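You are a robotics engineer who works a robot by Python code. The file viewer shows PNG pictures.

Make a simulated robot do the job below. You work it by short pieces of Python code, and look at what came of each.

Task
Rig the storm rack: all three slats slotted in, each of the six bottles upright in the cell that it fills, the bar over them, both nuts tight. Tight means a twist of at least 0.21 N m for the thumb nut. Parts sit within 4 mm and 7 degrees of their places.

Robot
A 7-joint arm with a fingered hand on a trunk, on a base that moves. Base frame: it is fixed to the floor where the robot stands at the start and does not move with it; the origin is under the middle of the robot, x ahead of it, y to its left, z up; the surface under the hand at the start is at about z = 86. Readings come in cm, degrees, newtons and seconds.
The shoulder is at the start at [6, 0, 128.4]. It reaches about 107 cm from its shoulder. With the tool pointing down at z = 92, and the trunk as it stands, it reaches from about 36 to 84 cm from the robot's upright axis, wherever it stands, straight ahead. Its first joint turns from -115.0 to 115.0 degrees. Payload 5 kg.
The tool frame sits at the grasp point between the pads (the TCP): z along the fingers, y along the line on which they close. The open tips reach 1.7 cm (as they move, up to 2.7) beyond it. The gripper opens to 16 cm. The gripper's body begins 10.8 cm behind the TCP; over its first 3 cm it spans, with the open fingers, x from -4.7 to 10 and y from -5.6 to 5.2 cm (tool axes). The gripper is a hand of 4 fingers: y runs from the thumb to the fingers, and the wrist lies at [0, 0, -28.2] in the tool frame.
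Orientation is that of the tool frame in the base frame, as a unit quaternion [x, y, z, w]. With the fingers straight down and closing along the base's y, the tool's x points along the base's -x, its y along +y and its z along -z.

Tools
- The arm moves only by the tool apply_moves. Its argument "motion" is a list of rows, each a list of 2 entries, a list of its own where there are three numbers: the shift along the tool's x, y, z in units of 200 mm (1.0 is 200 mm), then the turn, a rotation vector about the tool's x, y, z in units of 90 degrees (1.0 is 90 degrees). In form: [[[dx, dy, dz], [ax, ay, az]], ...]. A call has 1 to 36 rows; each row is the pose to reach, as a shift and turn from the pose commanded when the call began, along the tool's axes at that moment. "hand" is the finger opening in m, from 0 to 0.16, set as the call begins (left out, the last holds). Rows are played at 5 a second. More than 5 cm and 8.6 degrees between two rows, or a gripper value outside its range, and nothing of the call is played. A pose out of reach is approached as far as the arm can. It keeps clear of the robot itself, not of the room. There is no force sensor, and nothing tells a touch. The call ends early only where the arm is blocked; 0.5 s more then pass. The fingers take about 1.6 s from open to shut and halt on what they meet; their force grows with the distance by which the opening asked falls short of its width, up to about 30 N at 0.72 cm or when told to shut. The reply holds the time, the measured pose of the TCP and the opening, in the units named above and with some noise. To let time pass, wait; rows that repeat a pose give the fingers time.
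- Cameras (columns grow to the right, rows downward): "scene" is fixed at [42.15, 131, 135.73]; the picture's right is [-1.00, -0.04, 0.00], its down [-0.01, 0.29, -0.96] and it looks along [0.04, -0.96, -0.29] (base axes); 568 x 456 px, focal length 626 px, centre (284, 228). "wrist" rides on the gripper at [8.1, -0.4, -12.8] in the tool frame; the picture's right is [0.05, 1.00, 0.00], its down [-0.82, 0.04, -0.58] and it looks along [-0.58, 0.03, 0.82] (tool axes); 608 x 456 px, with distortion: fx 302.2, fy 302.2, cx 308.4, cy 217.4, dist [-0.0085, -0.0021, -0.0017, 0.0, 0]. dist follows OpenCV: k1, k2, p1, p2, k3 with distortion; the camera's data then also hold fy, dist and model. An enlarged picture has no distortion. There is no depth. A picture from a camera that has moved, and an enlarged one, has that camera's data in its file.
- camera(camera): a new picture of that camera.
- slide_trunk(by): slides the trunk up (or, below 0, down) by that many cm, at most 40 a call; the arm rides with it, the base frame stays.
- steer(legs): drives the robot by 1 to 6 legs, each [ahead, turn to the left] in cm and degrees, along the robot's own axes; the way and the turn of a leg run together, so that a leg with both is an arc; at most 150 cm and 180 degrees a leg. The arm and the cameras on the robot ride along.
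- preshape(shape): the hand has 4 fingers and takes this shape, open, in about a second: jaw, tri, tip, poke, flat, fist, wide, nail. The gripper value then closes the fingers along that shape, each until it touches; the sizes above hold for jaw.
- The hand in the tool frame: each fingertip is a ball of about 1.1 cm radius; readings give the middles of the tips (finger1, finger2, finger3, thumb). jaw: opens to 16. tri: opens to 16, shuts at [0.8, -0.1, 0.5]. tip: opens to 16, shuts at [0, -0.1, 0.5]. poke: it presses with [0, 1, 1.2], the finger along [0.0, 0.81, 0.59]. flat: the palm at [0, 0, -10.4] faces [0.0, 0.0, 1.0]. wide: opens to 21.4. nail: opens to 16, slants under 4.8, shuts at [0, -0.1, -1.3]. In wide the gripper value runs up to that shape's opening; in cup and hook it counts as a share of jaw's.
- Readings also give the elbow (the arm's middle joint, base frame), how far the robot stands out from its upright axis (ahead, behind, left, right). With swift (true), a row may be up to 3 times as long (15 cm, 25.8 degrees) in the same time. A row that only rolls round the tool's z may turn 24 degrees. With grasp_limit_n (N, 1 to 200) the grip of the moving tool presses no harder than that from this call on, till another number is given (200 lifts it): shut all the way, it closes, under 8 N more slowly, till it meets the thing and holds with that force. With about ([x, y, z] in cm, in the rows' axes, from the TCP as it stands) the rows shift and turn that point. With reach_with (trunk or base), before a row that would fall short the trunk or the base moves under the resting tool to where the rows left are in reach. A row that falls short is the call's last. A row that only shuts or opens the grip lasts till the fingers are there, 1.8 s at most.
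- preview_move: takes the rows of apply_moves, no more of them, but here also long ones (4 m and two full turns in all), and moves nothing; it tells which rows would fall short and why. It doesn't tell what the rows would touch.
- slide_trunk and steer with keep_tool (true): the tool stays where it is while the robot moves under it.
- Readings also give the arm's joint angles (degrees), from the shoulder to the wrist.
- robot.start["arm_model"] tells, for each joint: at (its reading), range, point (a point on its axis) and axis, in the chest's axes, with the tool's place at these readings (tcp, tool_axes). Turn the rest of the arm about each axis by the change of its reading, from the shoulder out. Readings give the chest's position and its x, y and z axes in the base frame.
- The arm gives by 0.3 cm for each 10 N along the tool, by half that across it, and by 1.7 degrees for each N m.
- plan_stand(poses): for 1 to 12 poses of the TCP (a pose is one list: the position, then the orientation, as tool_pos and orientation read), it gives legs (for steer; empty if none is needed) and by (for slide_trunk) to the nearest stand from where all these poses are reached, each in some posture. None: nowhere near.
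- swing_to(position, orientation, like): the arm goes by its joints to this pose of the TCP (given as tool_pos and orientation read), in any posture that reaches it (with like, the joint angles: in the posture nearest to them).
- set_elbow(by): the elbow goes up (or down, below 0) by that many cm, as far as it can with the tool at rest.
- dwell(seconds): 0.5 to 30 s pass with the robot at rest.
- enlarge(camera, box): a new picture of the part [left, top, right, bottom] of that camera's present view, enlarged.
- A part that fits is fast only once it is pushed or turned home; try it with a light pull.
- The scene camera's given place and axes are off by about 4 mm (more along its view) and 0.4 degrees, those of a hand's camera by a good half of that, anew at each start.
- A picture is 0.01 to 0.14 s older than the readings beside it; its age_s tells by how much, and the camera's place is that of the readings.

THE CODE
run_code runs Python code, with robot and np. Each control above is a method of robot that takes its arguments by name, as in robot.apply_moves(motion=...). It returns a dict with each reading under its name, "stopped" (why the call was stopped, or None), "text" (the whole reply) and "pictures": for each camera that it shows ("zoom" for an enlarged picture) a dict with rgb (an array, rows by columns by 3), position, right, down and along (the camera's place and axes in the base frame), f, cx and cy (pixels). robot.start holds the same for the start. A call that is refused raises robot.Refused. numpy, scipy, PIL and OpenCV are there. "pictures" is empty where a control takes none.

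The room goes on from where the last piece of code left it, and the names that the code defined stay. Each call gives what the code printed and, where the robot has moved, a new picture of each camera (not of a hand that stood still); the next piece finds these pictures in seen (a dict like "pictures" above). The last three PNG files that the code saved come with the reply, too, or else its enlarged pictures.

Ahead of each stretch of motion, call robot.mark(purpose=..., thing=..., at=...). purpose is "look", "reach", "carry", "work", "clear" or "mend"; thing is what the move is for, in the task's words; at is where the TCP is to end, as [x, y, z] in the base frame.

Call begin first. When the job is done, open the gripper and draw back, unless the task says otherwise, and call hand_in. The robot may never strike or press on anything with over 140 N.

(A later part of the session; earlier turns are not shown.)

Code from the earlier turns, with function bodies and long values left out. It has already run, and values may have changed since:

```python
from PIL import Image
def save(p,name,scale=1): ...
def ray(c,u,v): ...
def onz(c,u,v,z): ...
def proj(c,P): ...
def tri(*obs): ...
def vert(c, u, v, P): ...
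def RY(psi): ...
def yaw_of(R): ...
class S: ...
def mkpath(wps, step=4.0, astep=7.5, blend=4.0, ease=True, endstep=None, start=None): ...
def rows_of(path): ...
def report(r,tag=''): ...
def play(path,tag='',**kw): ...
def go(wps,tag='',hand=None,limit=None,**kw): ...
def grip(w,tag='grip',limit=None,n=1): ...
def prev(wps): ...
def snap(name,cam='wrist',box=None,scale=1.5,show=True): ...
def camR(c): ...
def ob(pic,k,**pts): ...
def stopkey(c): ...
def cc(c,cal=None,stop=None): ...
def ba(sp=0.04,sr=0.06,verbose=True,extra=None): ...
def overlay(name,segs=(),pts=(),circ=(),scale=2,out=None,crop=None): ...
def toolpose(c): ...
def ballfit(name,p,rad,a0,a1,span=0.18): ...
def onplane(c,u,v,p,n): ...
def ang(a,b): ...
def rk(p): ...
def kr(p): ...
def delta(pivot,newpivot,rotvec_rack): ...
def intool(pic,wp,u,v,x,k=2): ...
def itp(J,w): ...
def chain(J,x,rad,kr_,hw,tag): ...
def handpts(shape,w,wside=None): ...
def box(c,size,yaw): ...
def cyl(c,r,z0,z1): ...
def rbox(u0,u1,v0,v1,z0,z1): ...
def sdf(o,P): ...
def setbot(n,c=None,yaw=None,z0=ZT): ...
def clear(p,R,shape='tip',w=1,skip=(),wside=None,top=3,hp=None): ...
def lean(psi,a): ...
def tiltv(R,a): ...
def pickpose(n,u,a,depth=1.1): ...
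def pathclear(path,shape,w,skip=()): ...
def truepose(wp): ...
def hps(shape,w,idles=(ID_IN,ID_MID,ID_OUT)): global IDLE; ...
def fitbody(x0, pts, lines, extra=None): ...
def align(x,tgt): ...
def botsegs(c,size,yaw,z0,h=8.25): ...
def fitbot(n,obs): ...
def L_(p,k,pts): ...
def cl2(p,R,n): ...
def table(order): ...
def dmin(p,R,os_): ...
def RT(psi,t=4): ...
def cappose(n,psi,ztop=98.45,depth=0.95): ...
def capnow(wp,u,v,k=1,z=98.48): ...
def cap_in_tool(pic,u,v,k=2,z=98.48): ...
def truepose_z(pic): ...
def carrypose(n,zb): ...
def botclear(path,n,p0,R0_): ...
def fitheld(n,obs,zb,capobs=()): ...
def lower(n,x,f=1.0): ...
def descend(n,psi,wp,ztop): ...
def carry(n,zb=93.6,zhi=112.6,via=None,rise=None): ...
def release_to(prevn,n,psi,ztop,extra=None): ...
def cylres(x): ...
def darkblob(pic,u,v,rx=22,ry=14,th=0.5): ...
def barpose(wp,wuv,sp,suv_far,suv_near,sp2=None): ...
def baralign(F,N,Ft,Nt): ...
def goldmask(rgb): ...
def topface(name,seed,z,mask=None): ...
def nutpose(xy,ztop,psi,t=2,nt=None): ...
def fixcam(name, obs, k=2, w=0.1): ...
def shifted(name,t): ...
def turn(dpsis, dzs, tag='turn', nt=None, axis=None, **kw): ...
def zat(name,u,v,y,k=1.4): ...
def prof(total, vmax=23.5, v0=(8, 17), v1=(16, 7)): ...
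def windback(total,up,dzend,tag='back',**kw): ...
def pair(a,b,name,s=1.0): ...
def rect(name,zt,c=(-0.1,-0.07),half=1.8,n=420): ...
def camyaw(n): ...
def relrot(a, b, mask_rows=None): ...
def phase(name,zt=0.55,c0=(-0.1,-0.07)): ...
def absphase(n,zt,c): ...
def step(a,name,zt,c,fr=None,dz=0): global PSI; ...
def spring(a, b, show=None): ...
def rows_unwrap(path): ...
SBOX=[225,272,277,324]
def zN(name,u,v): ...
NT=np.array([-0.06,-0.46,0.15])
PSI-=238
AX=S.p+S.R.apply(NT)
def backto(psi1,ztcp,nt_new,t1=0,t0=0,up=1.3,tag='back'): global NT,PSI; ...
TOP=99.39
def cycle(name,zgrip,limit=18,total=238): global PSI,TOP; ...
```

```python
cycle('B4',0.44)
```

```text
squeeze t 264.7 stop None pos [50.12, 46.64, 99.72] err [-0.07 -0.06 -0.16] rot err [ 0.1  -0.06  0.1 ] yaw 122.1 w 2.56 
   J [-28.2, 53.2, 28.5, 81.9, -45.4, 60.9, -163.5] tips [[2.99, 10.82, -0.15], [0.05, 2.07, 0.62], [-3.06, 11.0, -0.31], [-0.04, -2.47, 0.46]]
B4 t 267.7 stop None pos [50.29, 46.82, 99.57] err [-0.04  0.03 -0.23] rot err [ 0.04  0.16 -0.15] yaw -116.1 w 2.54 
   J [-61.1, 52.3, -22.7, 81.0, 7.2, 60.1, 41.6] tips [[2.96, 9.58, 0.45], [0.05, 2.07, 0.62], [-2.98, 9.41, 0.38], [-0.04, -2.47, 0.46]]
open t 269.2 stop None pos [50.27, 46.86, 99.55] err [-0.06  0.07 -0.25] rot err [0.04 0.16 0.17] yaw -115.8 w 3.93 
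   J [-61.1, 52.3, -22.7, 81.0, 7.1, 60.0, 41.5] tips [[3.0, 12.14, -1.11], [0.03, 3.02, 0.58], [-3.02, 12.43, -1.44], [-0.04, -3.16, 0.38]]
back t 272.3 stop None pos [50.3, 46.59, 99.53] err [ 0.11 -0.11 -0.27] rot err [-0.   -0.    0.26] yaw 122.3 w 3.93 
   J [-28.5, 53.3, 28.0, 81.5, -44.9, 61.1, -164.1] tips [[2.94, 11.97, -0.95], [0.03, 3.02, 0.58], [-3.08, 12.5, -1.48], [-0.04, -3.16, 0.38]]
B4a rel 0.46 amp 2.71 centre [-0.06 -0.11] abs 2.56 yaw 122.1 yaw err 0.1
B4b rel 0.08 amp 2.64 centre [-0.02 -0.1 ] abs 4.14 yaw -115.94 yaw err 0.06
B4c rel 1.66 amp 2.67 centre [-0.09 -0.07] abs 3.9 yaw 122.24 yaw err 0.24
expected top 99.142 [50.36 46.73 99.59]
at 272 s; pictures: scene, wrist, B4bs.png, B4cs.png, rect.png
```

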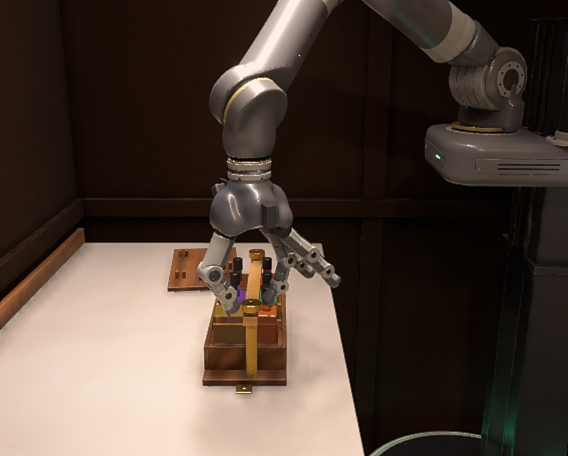

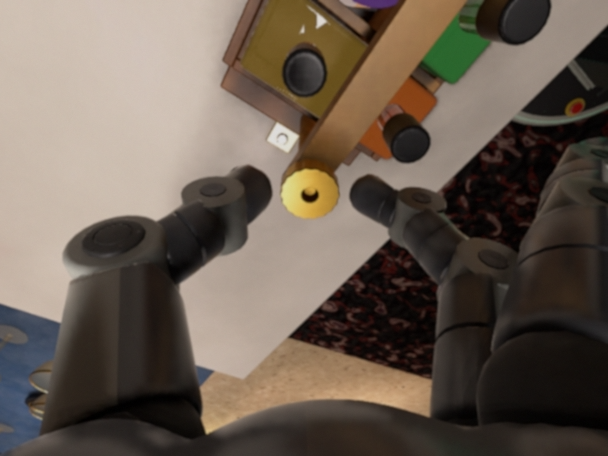

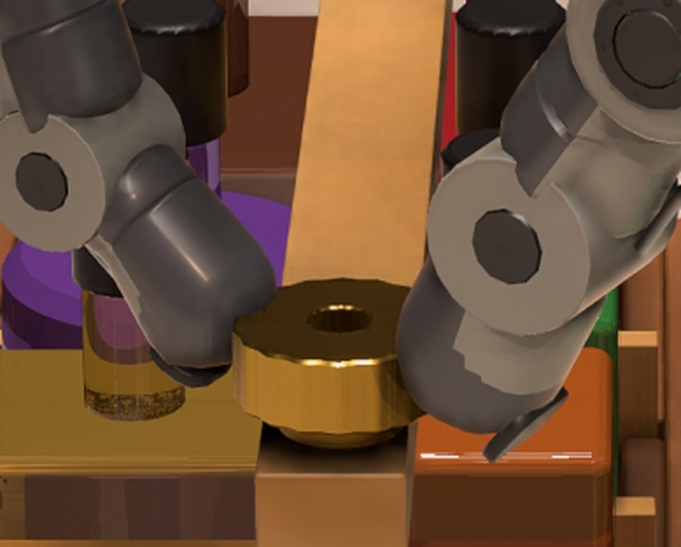

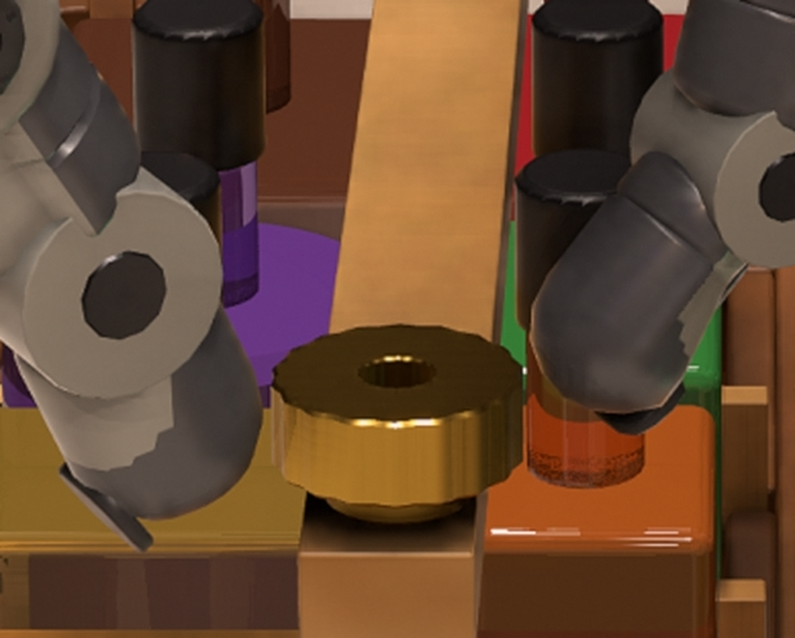

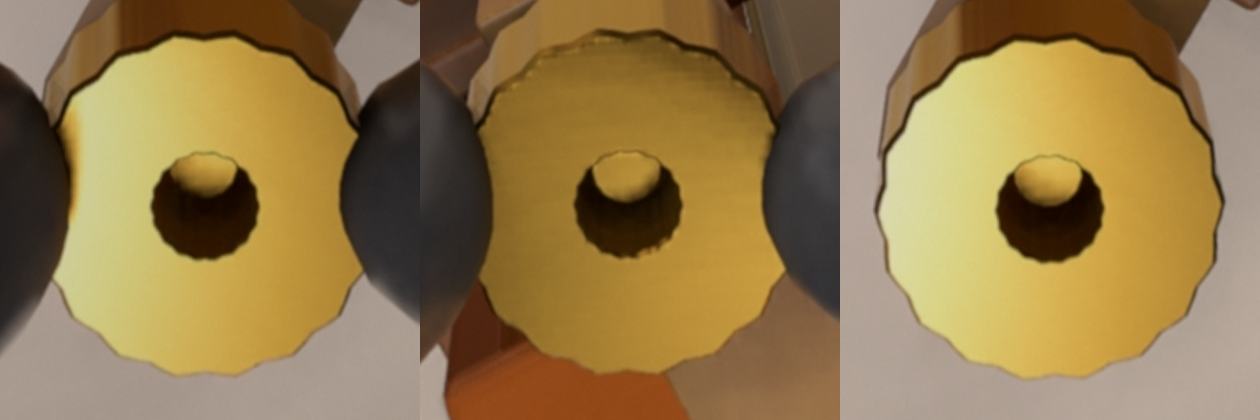

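```python
cycle('B5',0.50)
```

```text
squeeze t 273.8 stop None pos [50.29, 46.6, 99.51] err [ 0.1  -0.1  -0.29] rot err [ 0.1  -0.06 -0.05] yaw 121.9 w 2.6 
   J [-28.6, 53.3, 27.9, 81.6, -44.9, 61.0, -163.9] tips [[2.96, 11.08, -0.33], [0.04, 2.09, 0.6], [-3.06, 11.27, -0.57], [0.01, -2.51, 0.36]]
B5 t 276.9 stop None pos [50.35, 46.7, 99.54] err [ 0.02 -0.09 -0.18] rot err [ 0.    0.   -0.24] yaw -116.2 w 2.5 
   J [-61.9, 52.7, -23.9, 81.0, 8.2, 60.2, 41.3] tips [[3.0, 9.37, 0.43], [-0.02, 2.2, 0.62], [-2.97, 9.55, 0.42], [0.01, -2.51, 0.36]]
open t 278.4 stop None pos [50.36, 46.66, 99.54] err [ 0.03 -0.13 -0.18] rot err [-0.26 -0.02 -0.24] yaw -116.2 w 3.9 
   J [-61.9, 52.7, -23.8, 81.0, 8.1, 60.2, 41.2] tips [[3.0, 12.42, -1.37], [-0.04, 2.93, 0.66], [-2.96, 12.14, -1.14], [-0.05, -3.19, 0.42]]
back t 281.6 stop None pos [50.27, 46.7, 99.61] err [ 0.08  0.   -0.17] rot err [-0.1   0.06  0.36] yaw 122.4 w 3.9 
   J [-28.9, 53.2, 27.5, 81.4, -44.3, 60.9, -164.5] tips [[3.02, 12.43, -1.46], [-0.04, 2.93, 0.66], [-2.99, 12.39, -1.46], [-0.05, -3.19, 0.42]]
B5a rel 0.77 amp 2.61 centre [-0.09 -0.07] abs 2.8 yaw 122.03 yaw err 0.03
B5b rel 0.58 amp 2.66 centre [-0.02 -0.08] abs 4.33 yaw -116.25 yaw err -0.25
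B5c rel 1.68 amp 2.65 centre [ 0.04 -0.01] abs 3.99 yaw 122.31 yaw err 0.31
expected top 99.059 [50.39 46.72 99.57]
at 282 s; pictures: scene, wrist, B5bs.png, B5cs.png, rect.png
```

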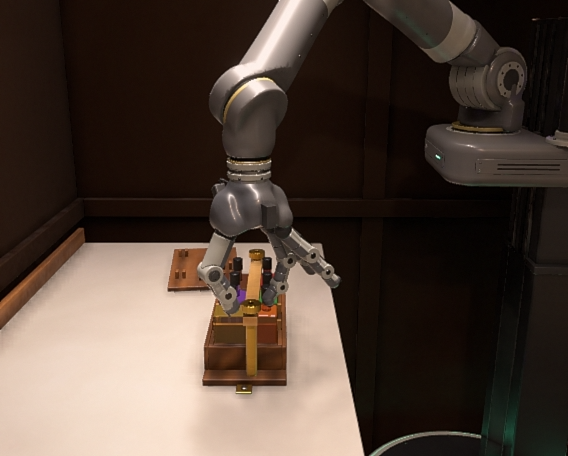

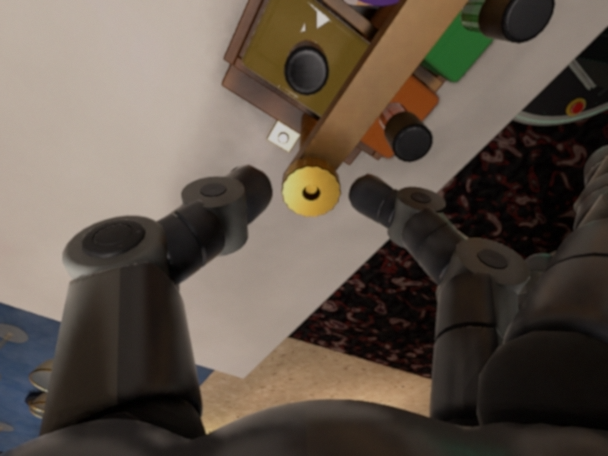

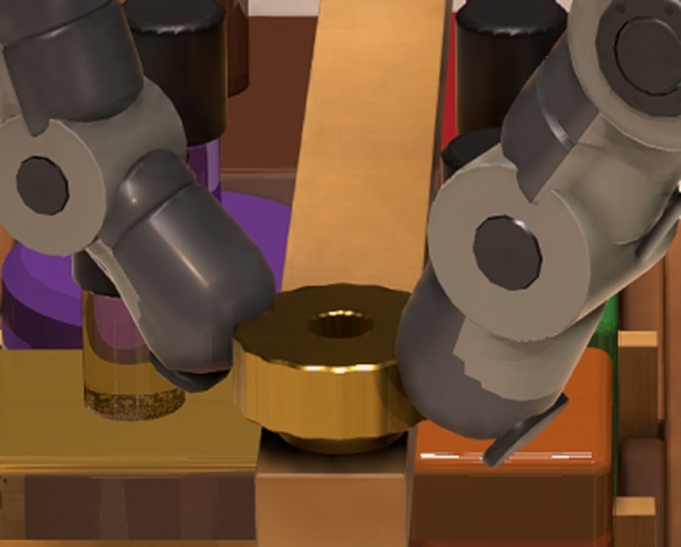

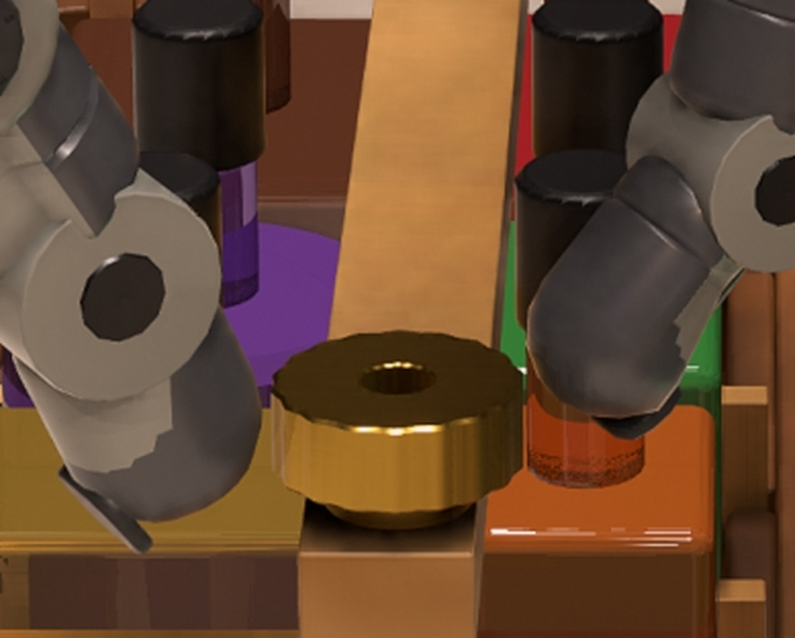

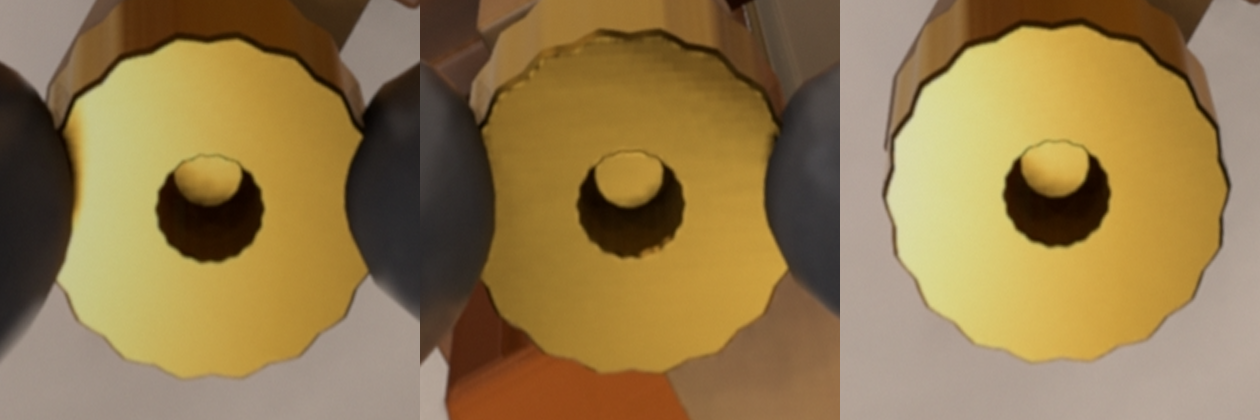

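```python
def step(a,name,zt,c,fr=None,dz=0,show=True):
    global PSI,TOP
    fr=fr or ([0.1,0.3,0.55,0.78,0.94,1.0] if a>25 else [0.3,0.7,1.0])
    A=-np.array(fr)*a
    turn(A,A/360*0.125+dz*np.array(fr),name,axis=np.array([AX[0],AX[1],S.p[2]]));PSI-=a
    snap(name+'z','wrist',box=[250,120,370,240],scale=1.2,show=show)
    snap(name+'w','wrist',show=False)
    snap(name+'s','scene',box=SBOX,scale=1.4,show=show)
    return absphase(name,zt,c)
grip(0,'squeeze',limit=200)
snap('B6az','wrist',box=[250,120,370,240],show=False);c=absphase('B6a',0.5,(-0.05,-0.05))
A=prof(-187,v0=(8,17),v1=(16,7))
c=step(187,'B6b',0.5,c,fr=list(A/-187),show=False)
c=step(17,'B6c',0.5,c)
```

```text
squeeze t 283.1 stop None pos [50.23, 46.68, 99.63] err [ 0.04 -0.02 -0.15] rot err [ 0.1  -0.06  0.1 ] yaw 122.1 w 2.6 
   J [-28.9, 53.1, 27.5, 81.6, -44.3, 60.7, -164.2] tips [[2.95, 11.34, -0.52], [0.0, 2.11, 0.51], [-3.02, 11.2, -0.57], [0.01, -2.42, 0.28]]
B6a rel 0.17 amp 2.74 centre [ 0.   -0.05] abs 2.32 yaw 122.15 yaw err 0.15
B6b t 285.5 stop None pos [50.36, 46.8, 99.47] err [ 0.07 -0.06 -0.24] rot err [-0.23  0.28 -0.25] yaw -65.3 w 2.55 
   J [-54.5, 50.9, -12.2, 80.7, -3.2, 58.5, -1.9] tips [[2.98, 9.45, 0.4], [0.0, 2.11, 0.51], [-3.01, 9.5, 0.42], [0.01, -2.42, 0.28]]
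B6b rel 19.7 amp 2.67 centre [ 0.03 -0.08] abs 14.51 yaw -65.19 yaw err -0.19
B6c t 286.3 stop None pos [50.39, 46.78, 99.52] err [ 0.08 -0.06 -0.19] rot err [-0.16 -0.01 -0.05] yaw -82.0 w 2.54 
   J [-57.1, 51.2, -16.1, 80.9, 0.4, 58.7, 12.6] tips [[2.98, 9.45, 0.4], [0.0, 2.11, 0.51], [-3.01, 9.5, 0.42], [0.01, -2.42, 0.28]]
B6c rel 19.5 amp 2.74 centre [ 0.08 -0.09] abs 17.56 yaw -81.94 yaw err 0.06
at 286 s; pictures: scene, wrist, B6cz.png, B6cs.png
```

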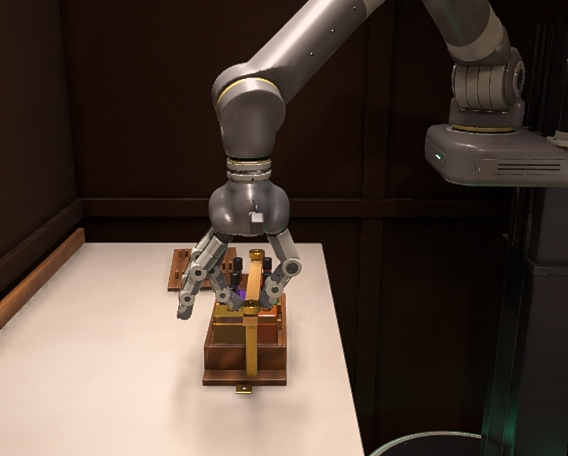

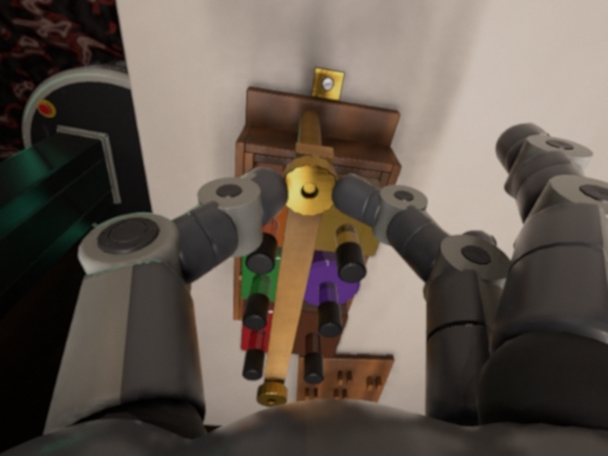

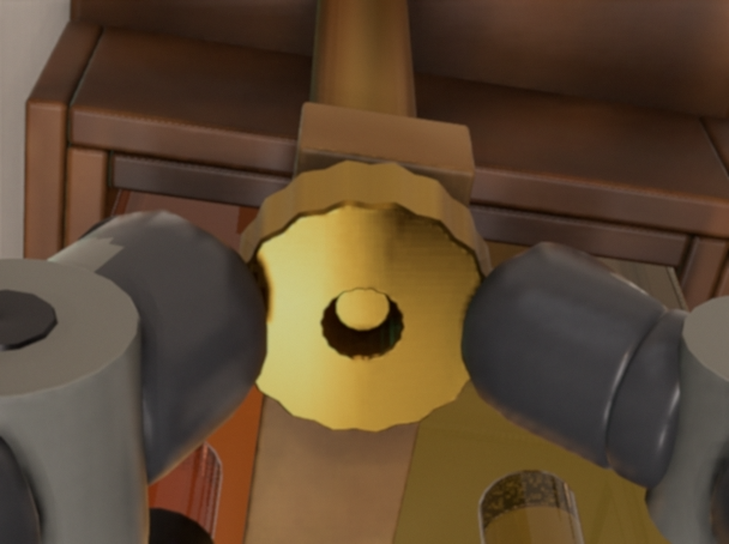

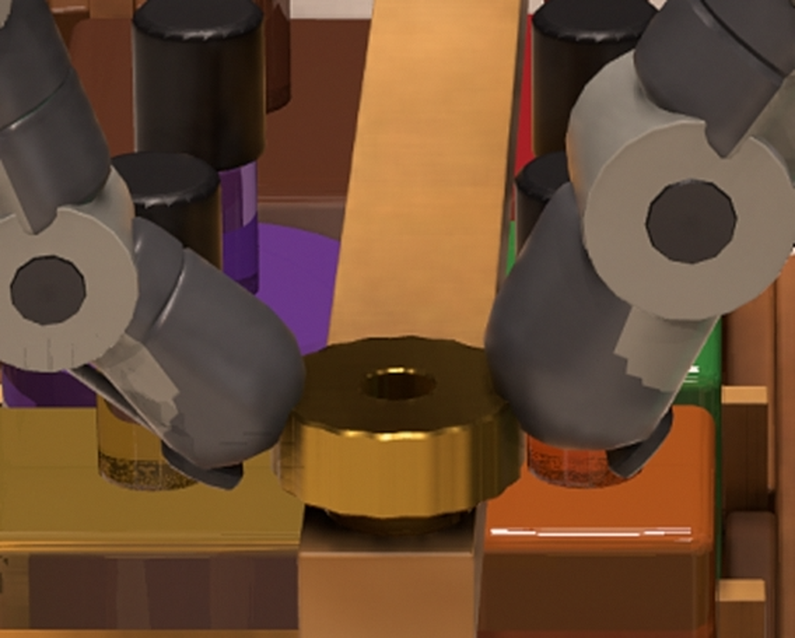

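```python
c=step(34,'B6d',0.5,c,fr=[0.15,0.4,0.68,0.9,1.0])
```

```text
B6d t 287.7 stop None pos [50.41, 46.7, 99.7] err [ 0.08 -0.09  0.  ] rot err [ 0.1   0.06 -0.15] yaw -116.1 w 2.56 
   J [-61.8, 52.5, -23.9, 81.1, 8.2, 60.2, 41.0] tips [[2.98, 9.45, 0.4], [0.0, 2.11, 0.51], [-3.01, 9.5, 0.42], [0.01, -2.42, 0.28]]
B6d rel 0.07 amp 2.7 centre [ 0.09 -0.11] abs 3.96 yaw -116.11 yaw err -0.11
at 288 s; pictures: scene, wrist, B6dz.png, B6ds.png
```

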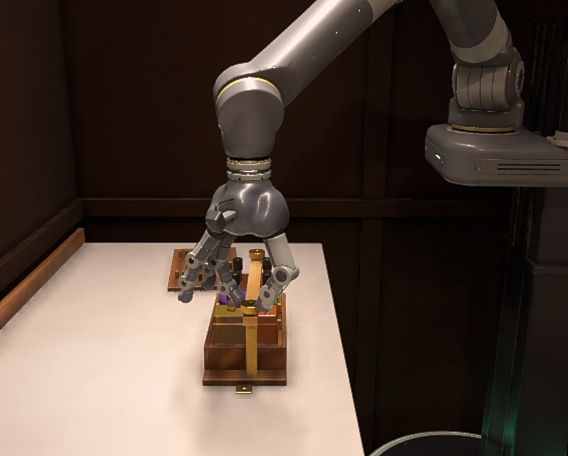

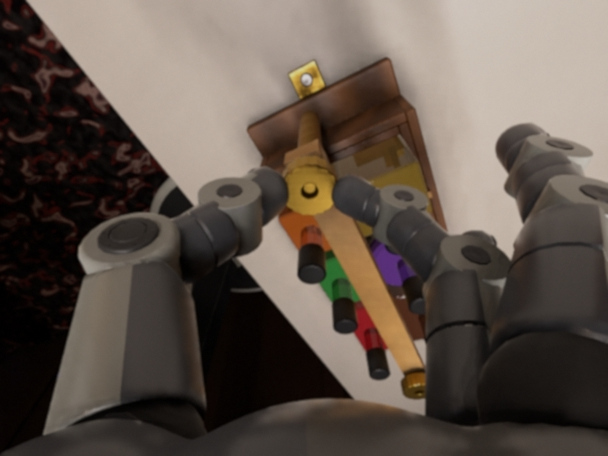

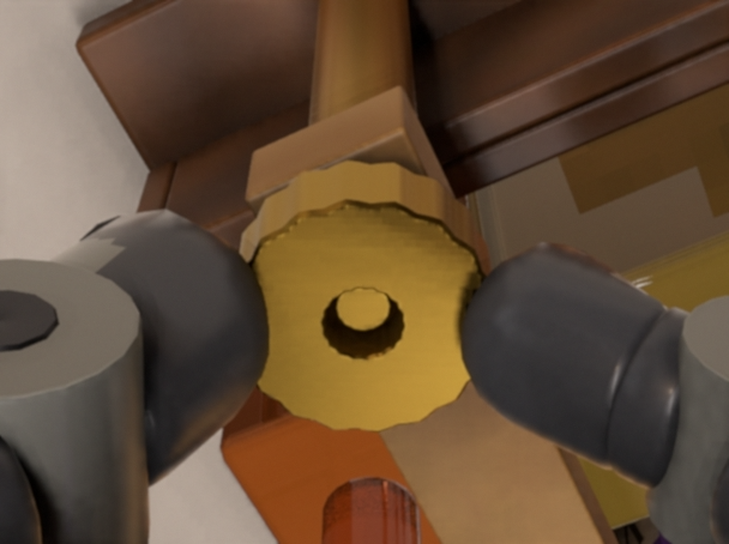

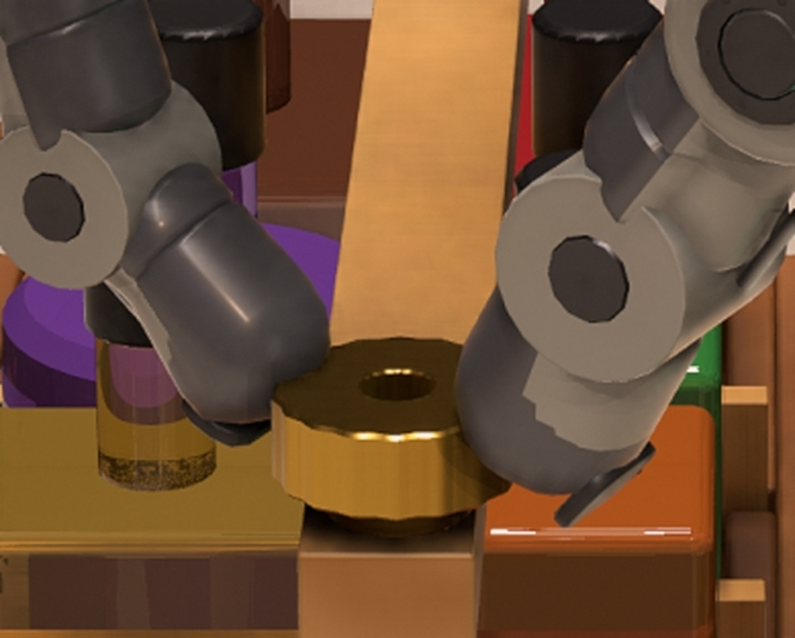

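```python
TOP=98.976
grip(3.9,'open')
backto(122.0,TOP+0.38+0.21,np.array([-0.03,-0.07,0.4]))
snap('B7oz','wrist',box=[250,120,370,240],show=False);c=absphase('B7o',0.4,(-0.05,-0.05))
grip(0,'squeeze',limit=28)
snap('B7az','wrist',box=[250,120,370,240],scale=1.2);c=absphase('B7a',0.4,c)
snap('B7as','scene',box=SBOX,scale=1.4)
print(toolpose('B7az')[0])
```

```text
open t 289.2 stop None pos [50.24, 46.79, 99.46] err [-0.09 -0.   -0.24] rot err [0.1  0.06 0.01] yaw -116.0 w 3.89 
   J [-61.8, 52.6, -23.8, 81.1, 8.2, 60.1, 41.0] tips [[2.98, 12.54, -1.55], [0.01, 3.14, 0.62], [-3.04, 12.4, -1.43], [0.03, -3.14, 0.4]]
refused row 12 steps farther than a row can; nothing moved
back t 292.4 stop None pos [50.24, 46.66, 99.3] err [ 0.05 -0.06 -0.27] rot err [-0.06 -0.1   0.36] yaw 122.4 w 3.89 
   J [-28.9, 53.3, 27.4, 81.6, -44.7, 60.8, -164.1] tips [[2.96, 12.22, -1.17], [0.01, 3.14, 0.62], [-3.0, 12.25, -1.34], [0.03, -3.14, 0.4]]
B7o rel 1.44 amp 2.76 centre [-0.12 -0.1 ] abs 3.8 yaw 122.36 yaw err 0.36
squeeze t 293.9 stop None pos [50.26, 46.7, 99.28] err [ 0.07 -0.02 -0.29] rot err [-0.01 -0.26  0.1 ] yaw 122.1 w 2.47 
   J [-29.0, 53.3, 27.4, 81.6, -44.6, 60.7, -164.0] tips [[2.96, 11.34, -0.52], [-0.06, 2.02, 0.59], [-3.03, 11.04, -0.23], [0.02, -2.32, 0.38]]
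B7a rel 0.64 amp 2.59 centre [-0.11 -0.05] abs 2.86 yaw 122.22 yaw err 0.22
[50.25 46.68 99.3 ]
at 294 s; pictures: scene, wrist, B7az.png, B7as.png
```

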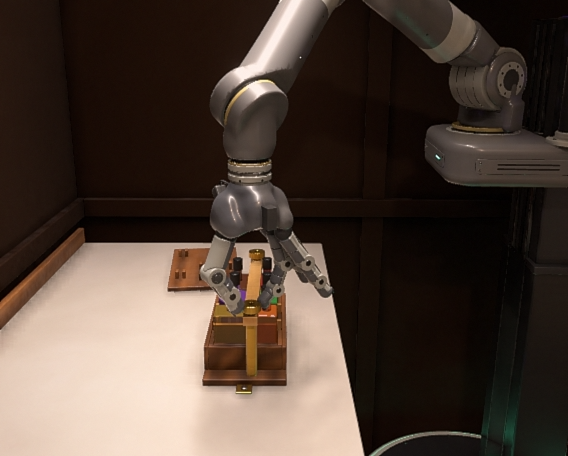

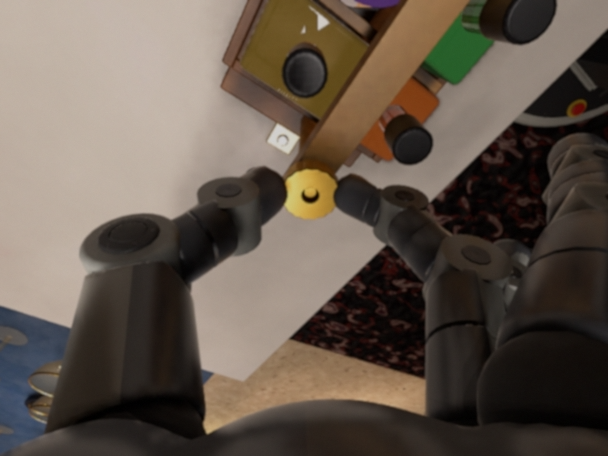

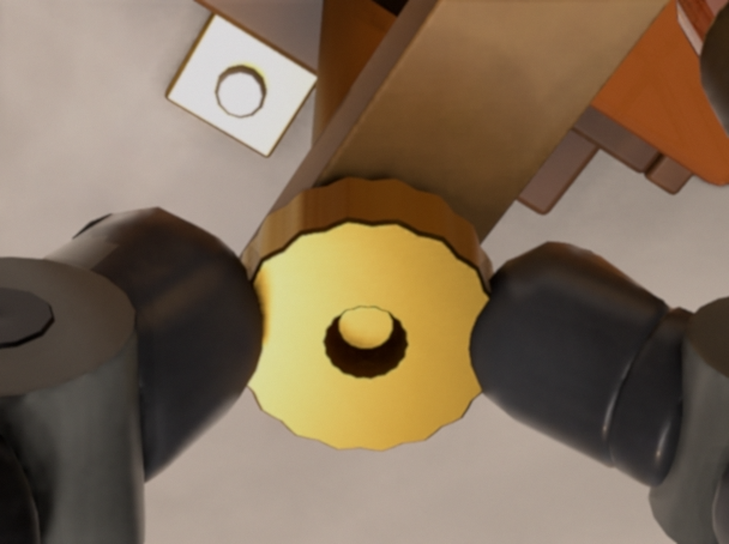

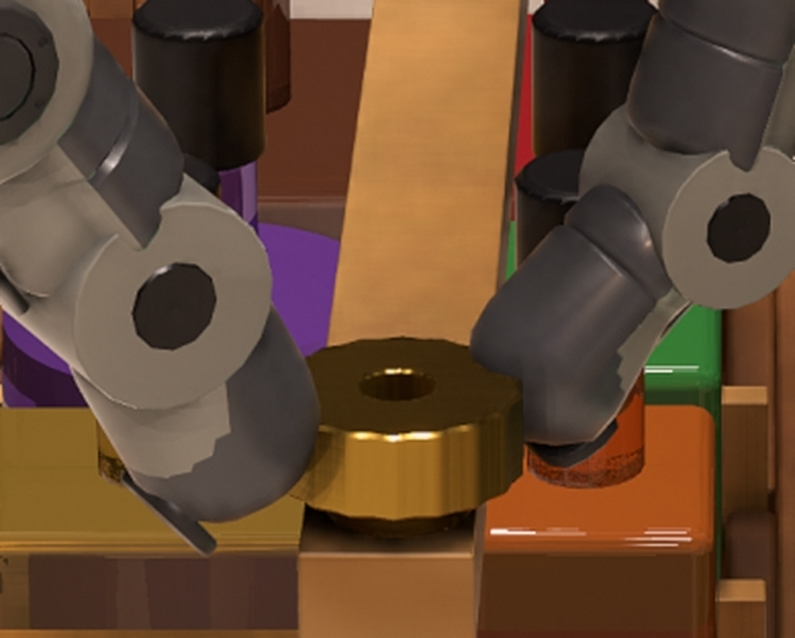

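```python
c=step(50,'B7b',0.4,c,dz=-0.05)
```

```text
B7b t 295.5 stop None pos [50.19, 46.74, 99.29] err [ 0.03 -0.04 -0.21] rot err [-0.07  0.09  0.27] yaw 72.3 w 2.44 
   J [-34.9, 51.6, 18.0, 81.3, -33.9, 58.6, -119.7] tips [[3.04, 9.38, 0.49], [-0.06, 2.02, 0.59], [-2.99, 9.48, 0.33], [0.03, -2.35, 0.34]]
B7b rel 2.39 amp 2.68 centre [-0.1  -0.05] abs 14.75 yaw 72.36 yaw err 0.36
at 295 s; pictures: scene, wrist, B7bz.png, B7bs.png
```

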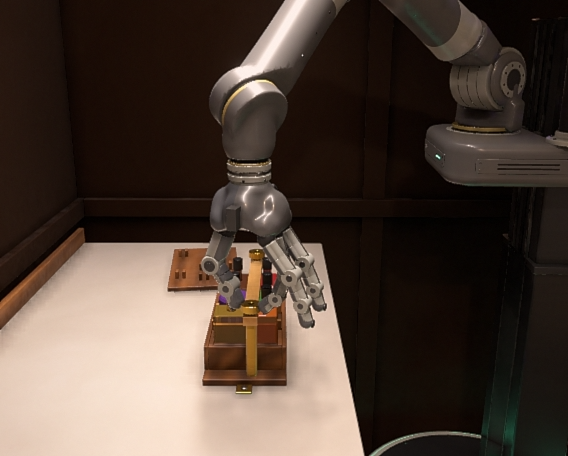

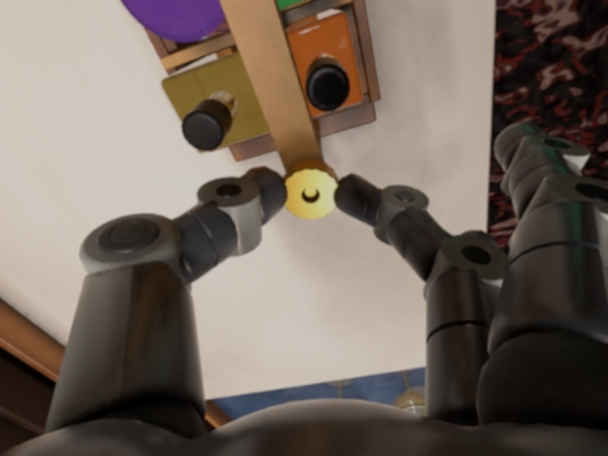

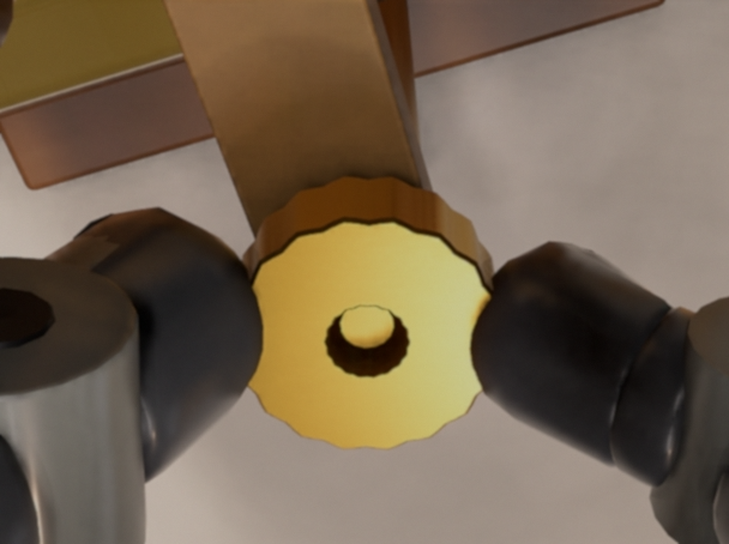

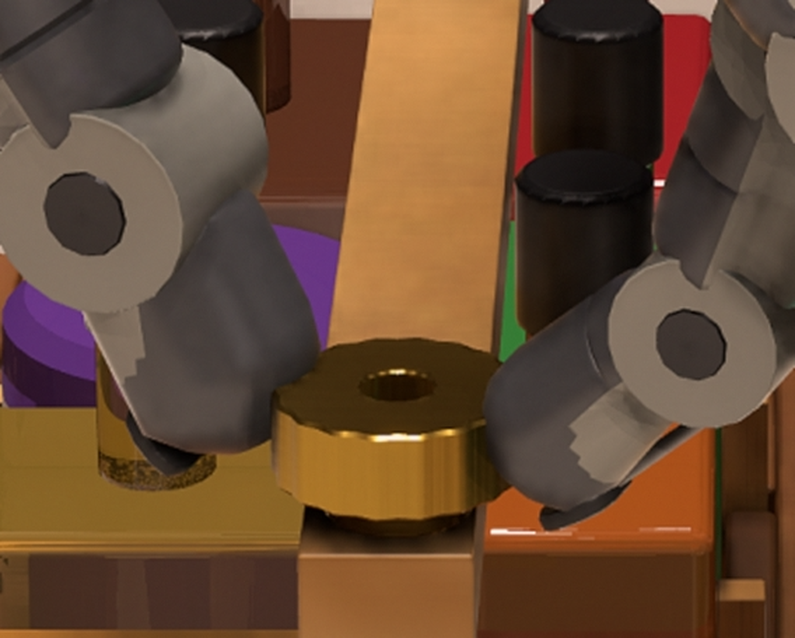

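```python
c=step(17,'B7c',0.4,c)
```

```text
B7c t 296.4 stop None pos [50.17, 46.76, 99.3] err [ 0.01 -0.04 -0.19] rot err [-0.1  -0.31  0.44] yaw 55.4 w 2.48 
   J [-37.1, 51.0, 14.6, 81.4, -30.7, 57.8, -104.3] tips [[3.04, 9.38, 0.49], [-0.01, 2.19, 0.66], [-2.99, 9.48, 0.33], [-0.03, -2.4, 0.43]]
B7c rel 4.42 amp 2.73 centre [-0.08 -0.03] abs 19.89 yaw 55.47 yaw err 0.47
at 296 s; pictures: scene, wrist, B7cz.png, B7cs.png
```

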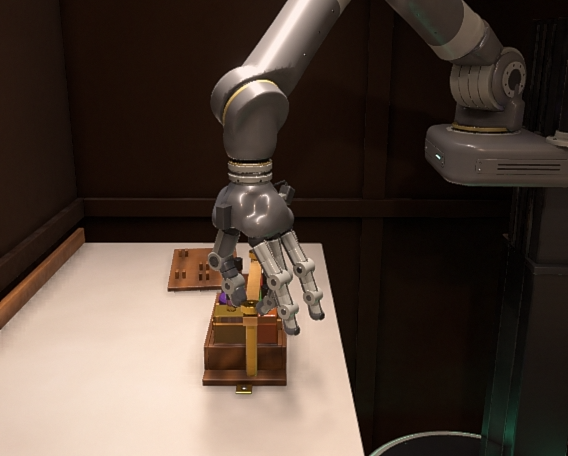

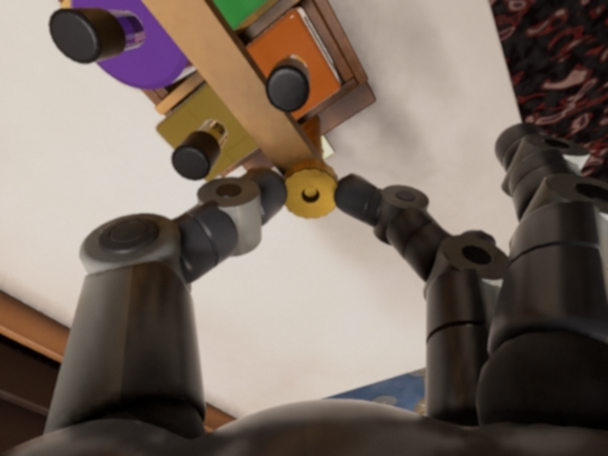

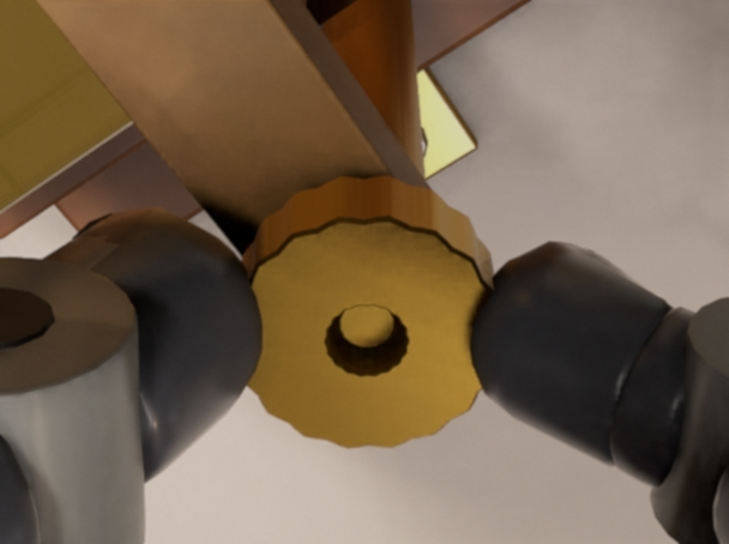

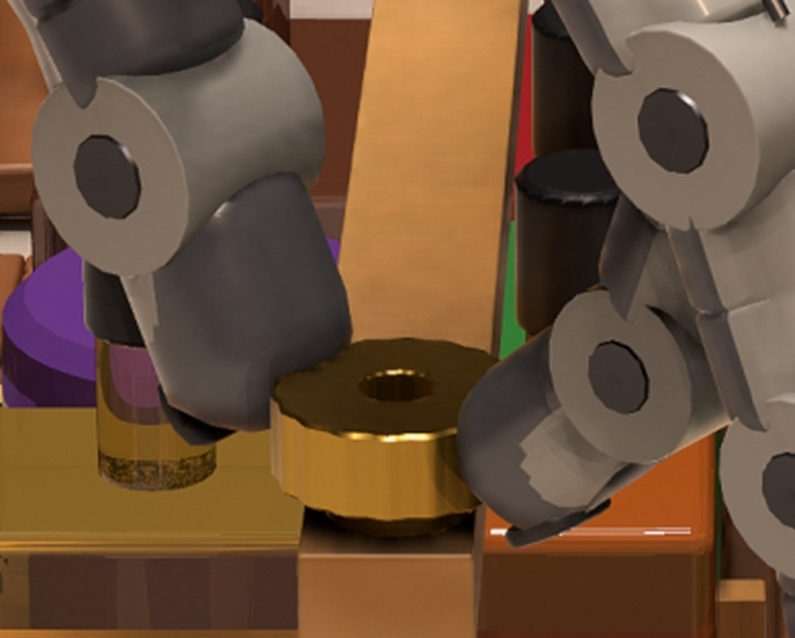

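```python
print(onplane(cc('B7cs'),195/1.4,446/1.4,[0,45.25,0],[0,1,0]))
c=step(17,'B7d',0.4,c)
```

```text
[52.85 45.25 97.47]
B7d t 297.3 stop None pos [50.13, 46.58, 99.26] err [-0.04 -0.24 -0.23] rot err [0.07 0.15 0.43] yaw 38.4 w 2.48 
   J [-39.1, 50.7, 11.5, 81.5, -27.0, 57.3, -89.6] tips [[3.04, 9.38, 0.49], [-0.01, 2.19, 0.66], [-2.99, 9.48, 0.33], [-0.03, -2.4, 0.43]]
B7d rel 7.05 amp 2.79 centre [-0.11 -0.04] abs 5.56 yaw 38.51 yaw err 0.51
at 297 s; pictures: scene, wrist, B7dz.png, B7ds.png
```

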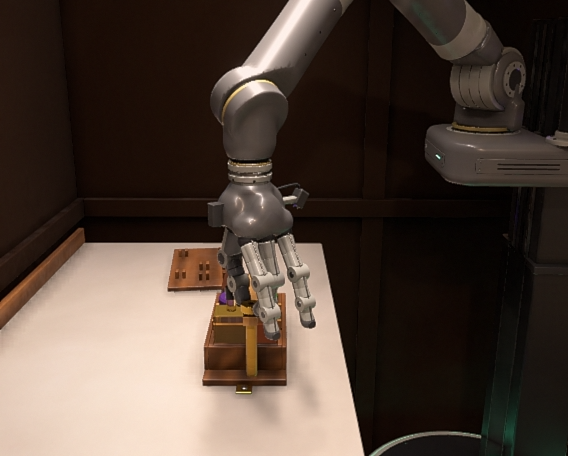

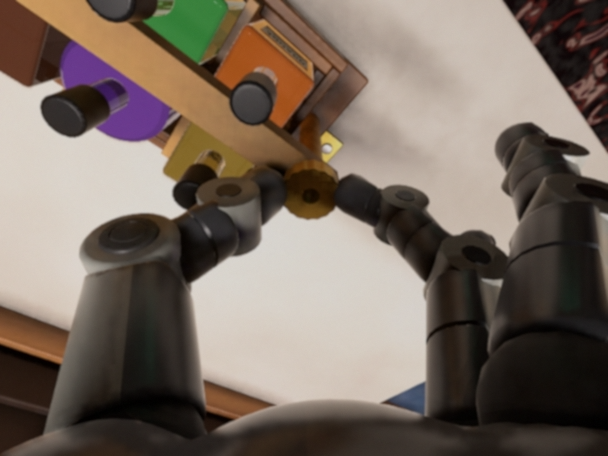

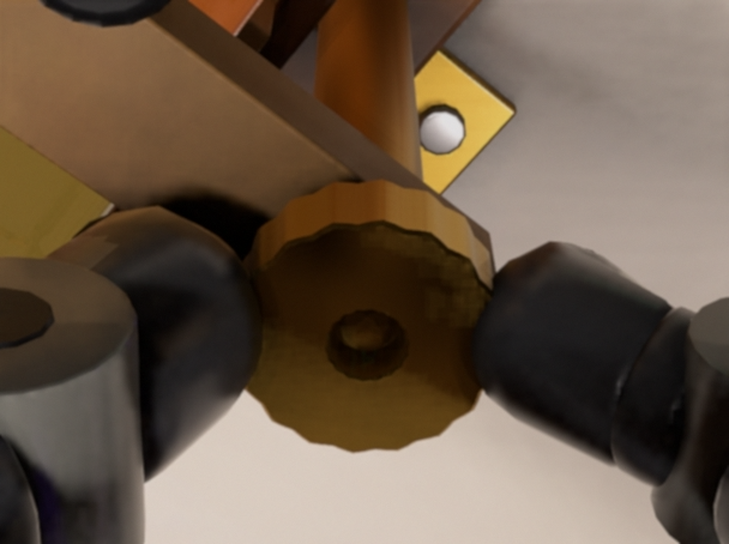

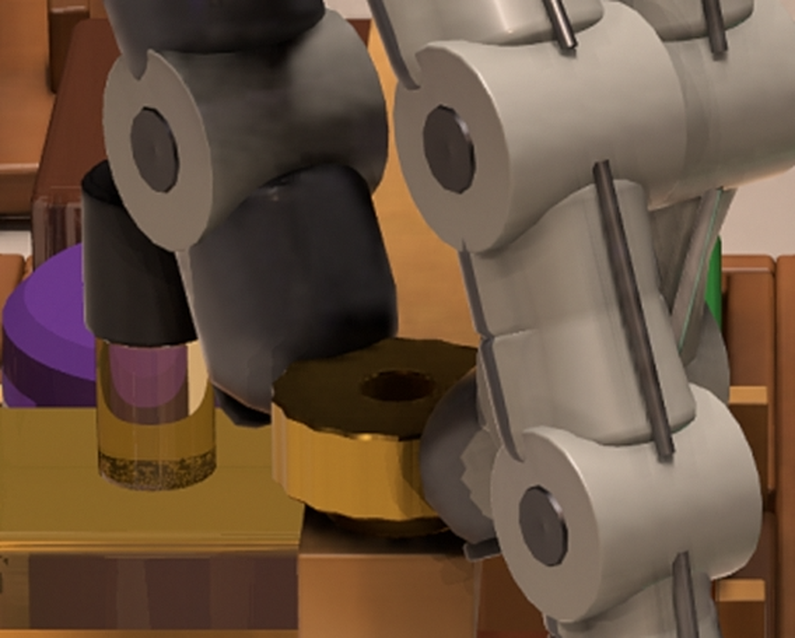

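```python
c=step(17,'B7e',0.4,c)
```

```text
B7e t 298.3 stop None pos [49.86, 46.75, 99.3] err [-0.32 -0.09 -0.18] rot err [-0.34 -0.06  0.32] yaw 21.3 w 2.44 
   J [-41.6, 50.4, 7.9, 81.5, -23.5, 57.1, -74.4] tips [[3.04, 9.38, 0.49], [-0.01, 2.03, 0.61], [-2.99, 9.48, 0.33], [-0.03, -2.4, 0.43]]
B7e rel 11.25 amp 1.28 centre [-0.15  0.12] abs 12.67 yaw 21.42 yaw err 0.42
at 298 s; pictures: scene, wrist, B7ez.png, B7es.png
```

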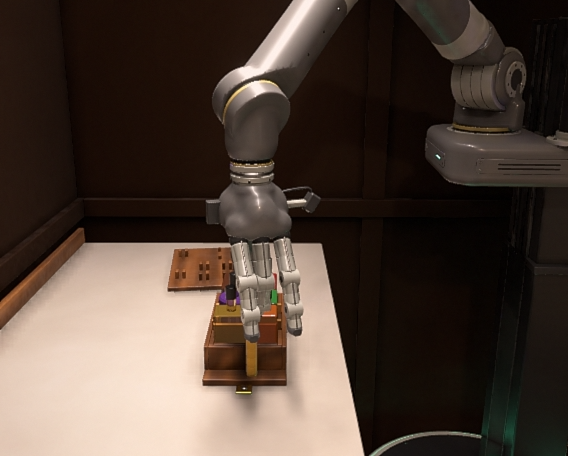

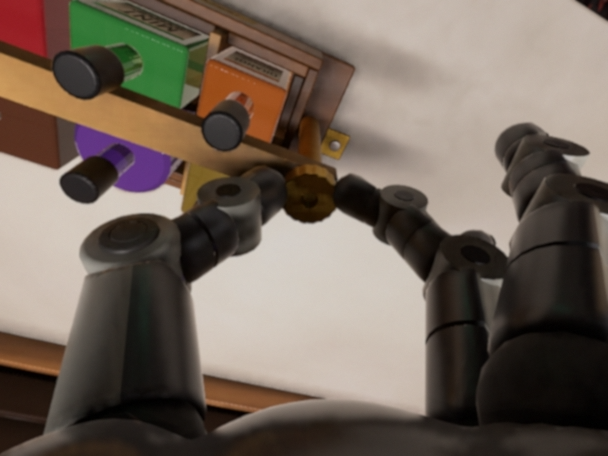

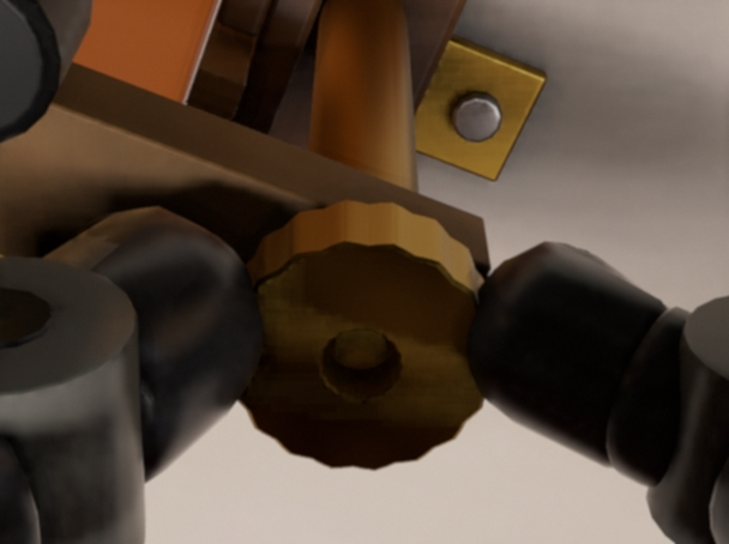

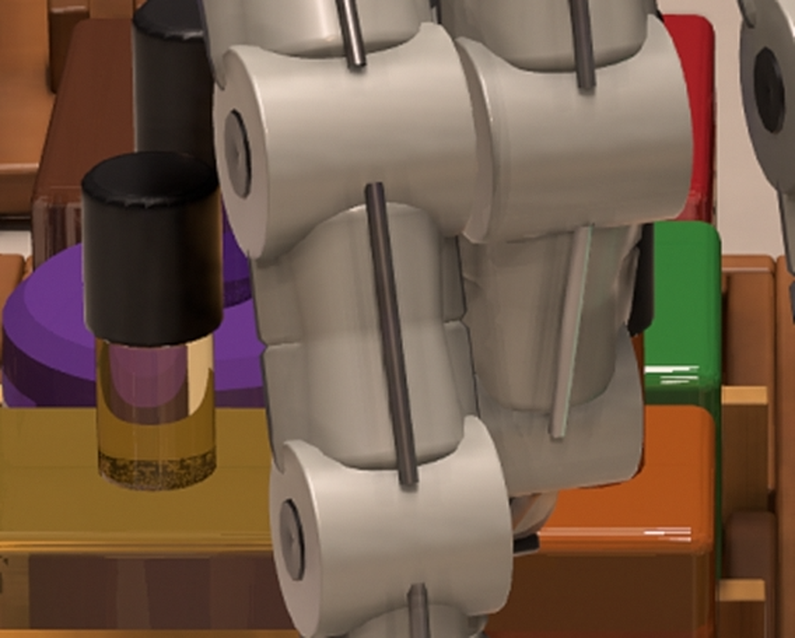

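```python
c=absphase('B7e',0.4,(-0.31,-0.09))
Image.fromarray(np.concatenate([np.clip(rect('B7dz',0.4,c=(-0.11,-0.04))*1.8,0,255).astype(np.uint8),np.clip(rect('B7ez',0.4,c=c)*1.8,0,255).astype(np.uint8)],1)).save('rect.png')
```

```text
B7e rel 19.67 amp 2.71 centre [-0.36 -0.1 ] abs 1.09 yaw 21.42 yaw err 0.42
at 298 s; pictures: rect.png
```

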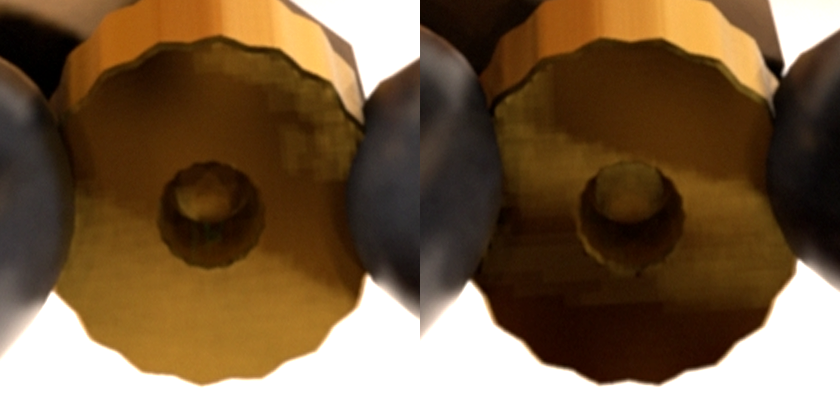

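```python
grip(3.5,'open')
snap('B7fz','wrist',box=[250,120,370,240],scale=1.2);snap('B7fw','wrist',show=False)
c=absphase('B7f',0.35,(-0.1,-0.08))
print(spring('B7ew','B7fw'))
```

```text
open t 299.8 stop None pos [50.19, 46.79, 99.2] err [ 0.01 -0.05 -0.28] rot err [-0.18 -0.27 -0.13] yaw 20.9 w 3.48 
   J [-41.7, 50.4, 7.8, 81.3, -23.5, 57.0, -74.0] tips [[3.03, 12.17, -1.24], [0.0, 2.77, 0.62], [-3.04, 12.21, -1.16], [0.02, -3.05, 0.41]]
B7f rel 0.65 amp 2.6 centre [-0.04 -0.14] abs 1.66 yaw 21.01 yaw err 0.01
Traceback (most recent call last):
  File "code171", line 4, in <module>
    print(spring('B7ew','B7fw'))
          ~~~~~~^^^^^^^^^^^^^^^
  File "code147", line 22, in spring
    R,_r=Rot.align_vectors(D0[keep],D1[keep]);e=np.linalg.norm(R.apply(D1)-D0,axis=1);keep=e<max(0.0008,np.percentile(e[keep],70))
                                                                                                        ~~~~~~~~~~~~~^^^^^^^^^^^^
IndexError: index -1 is out of bounds for axis 0 with size 0
at 300 s; pictures: scene, wrist, B7fz.png
```

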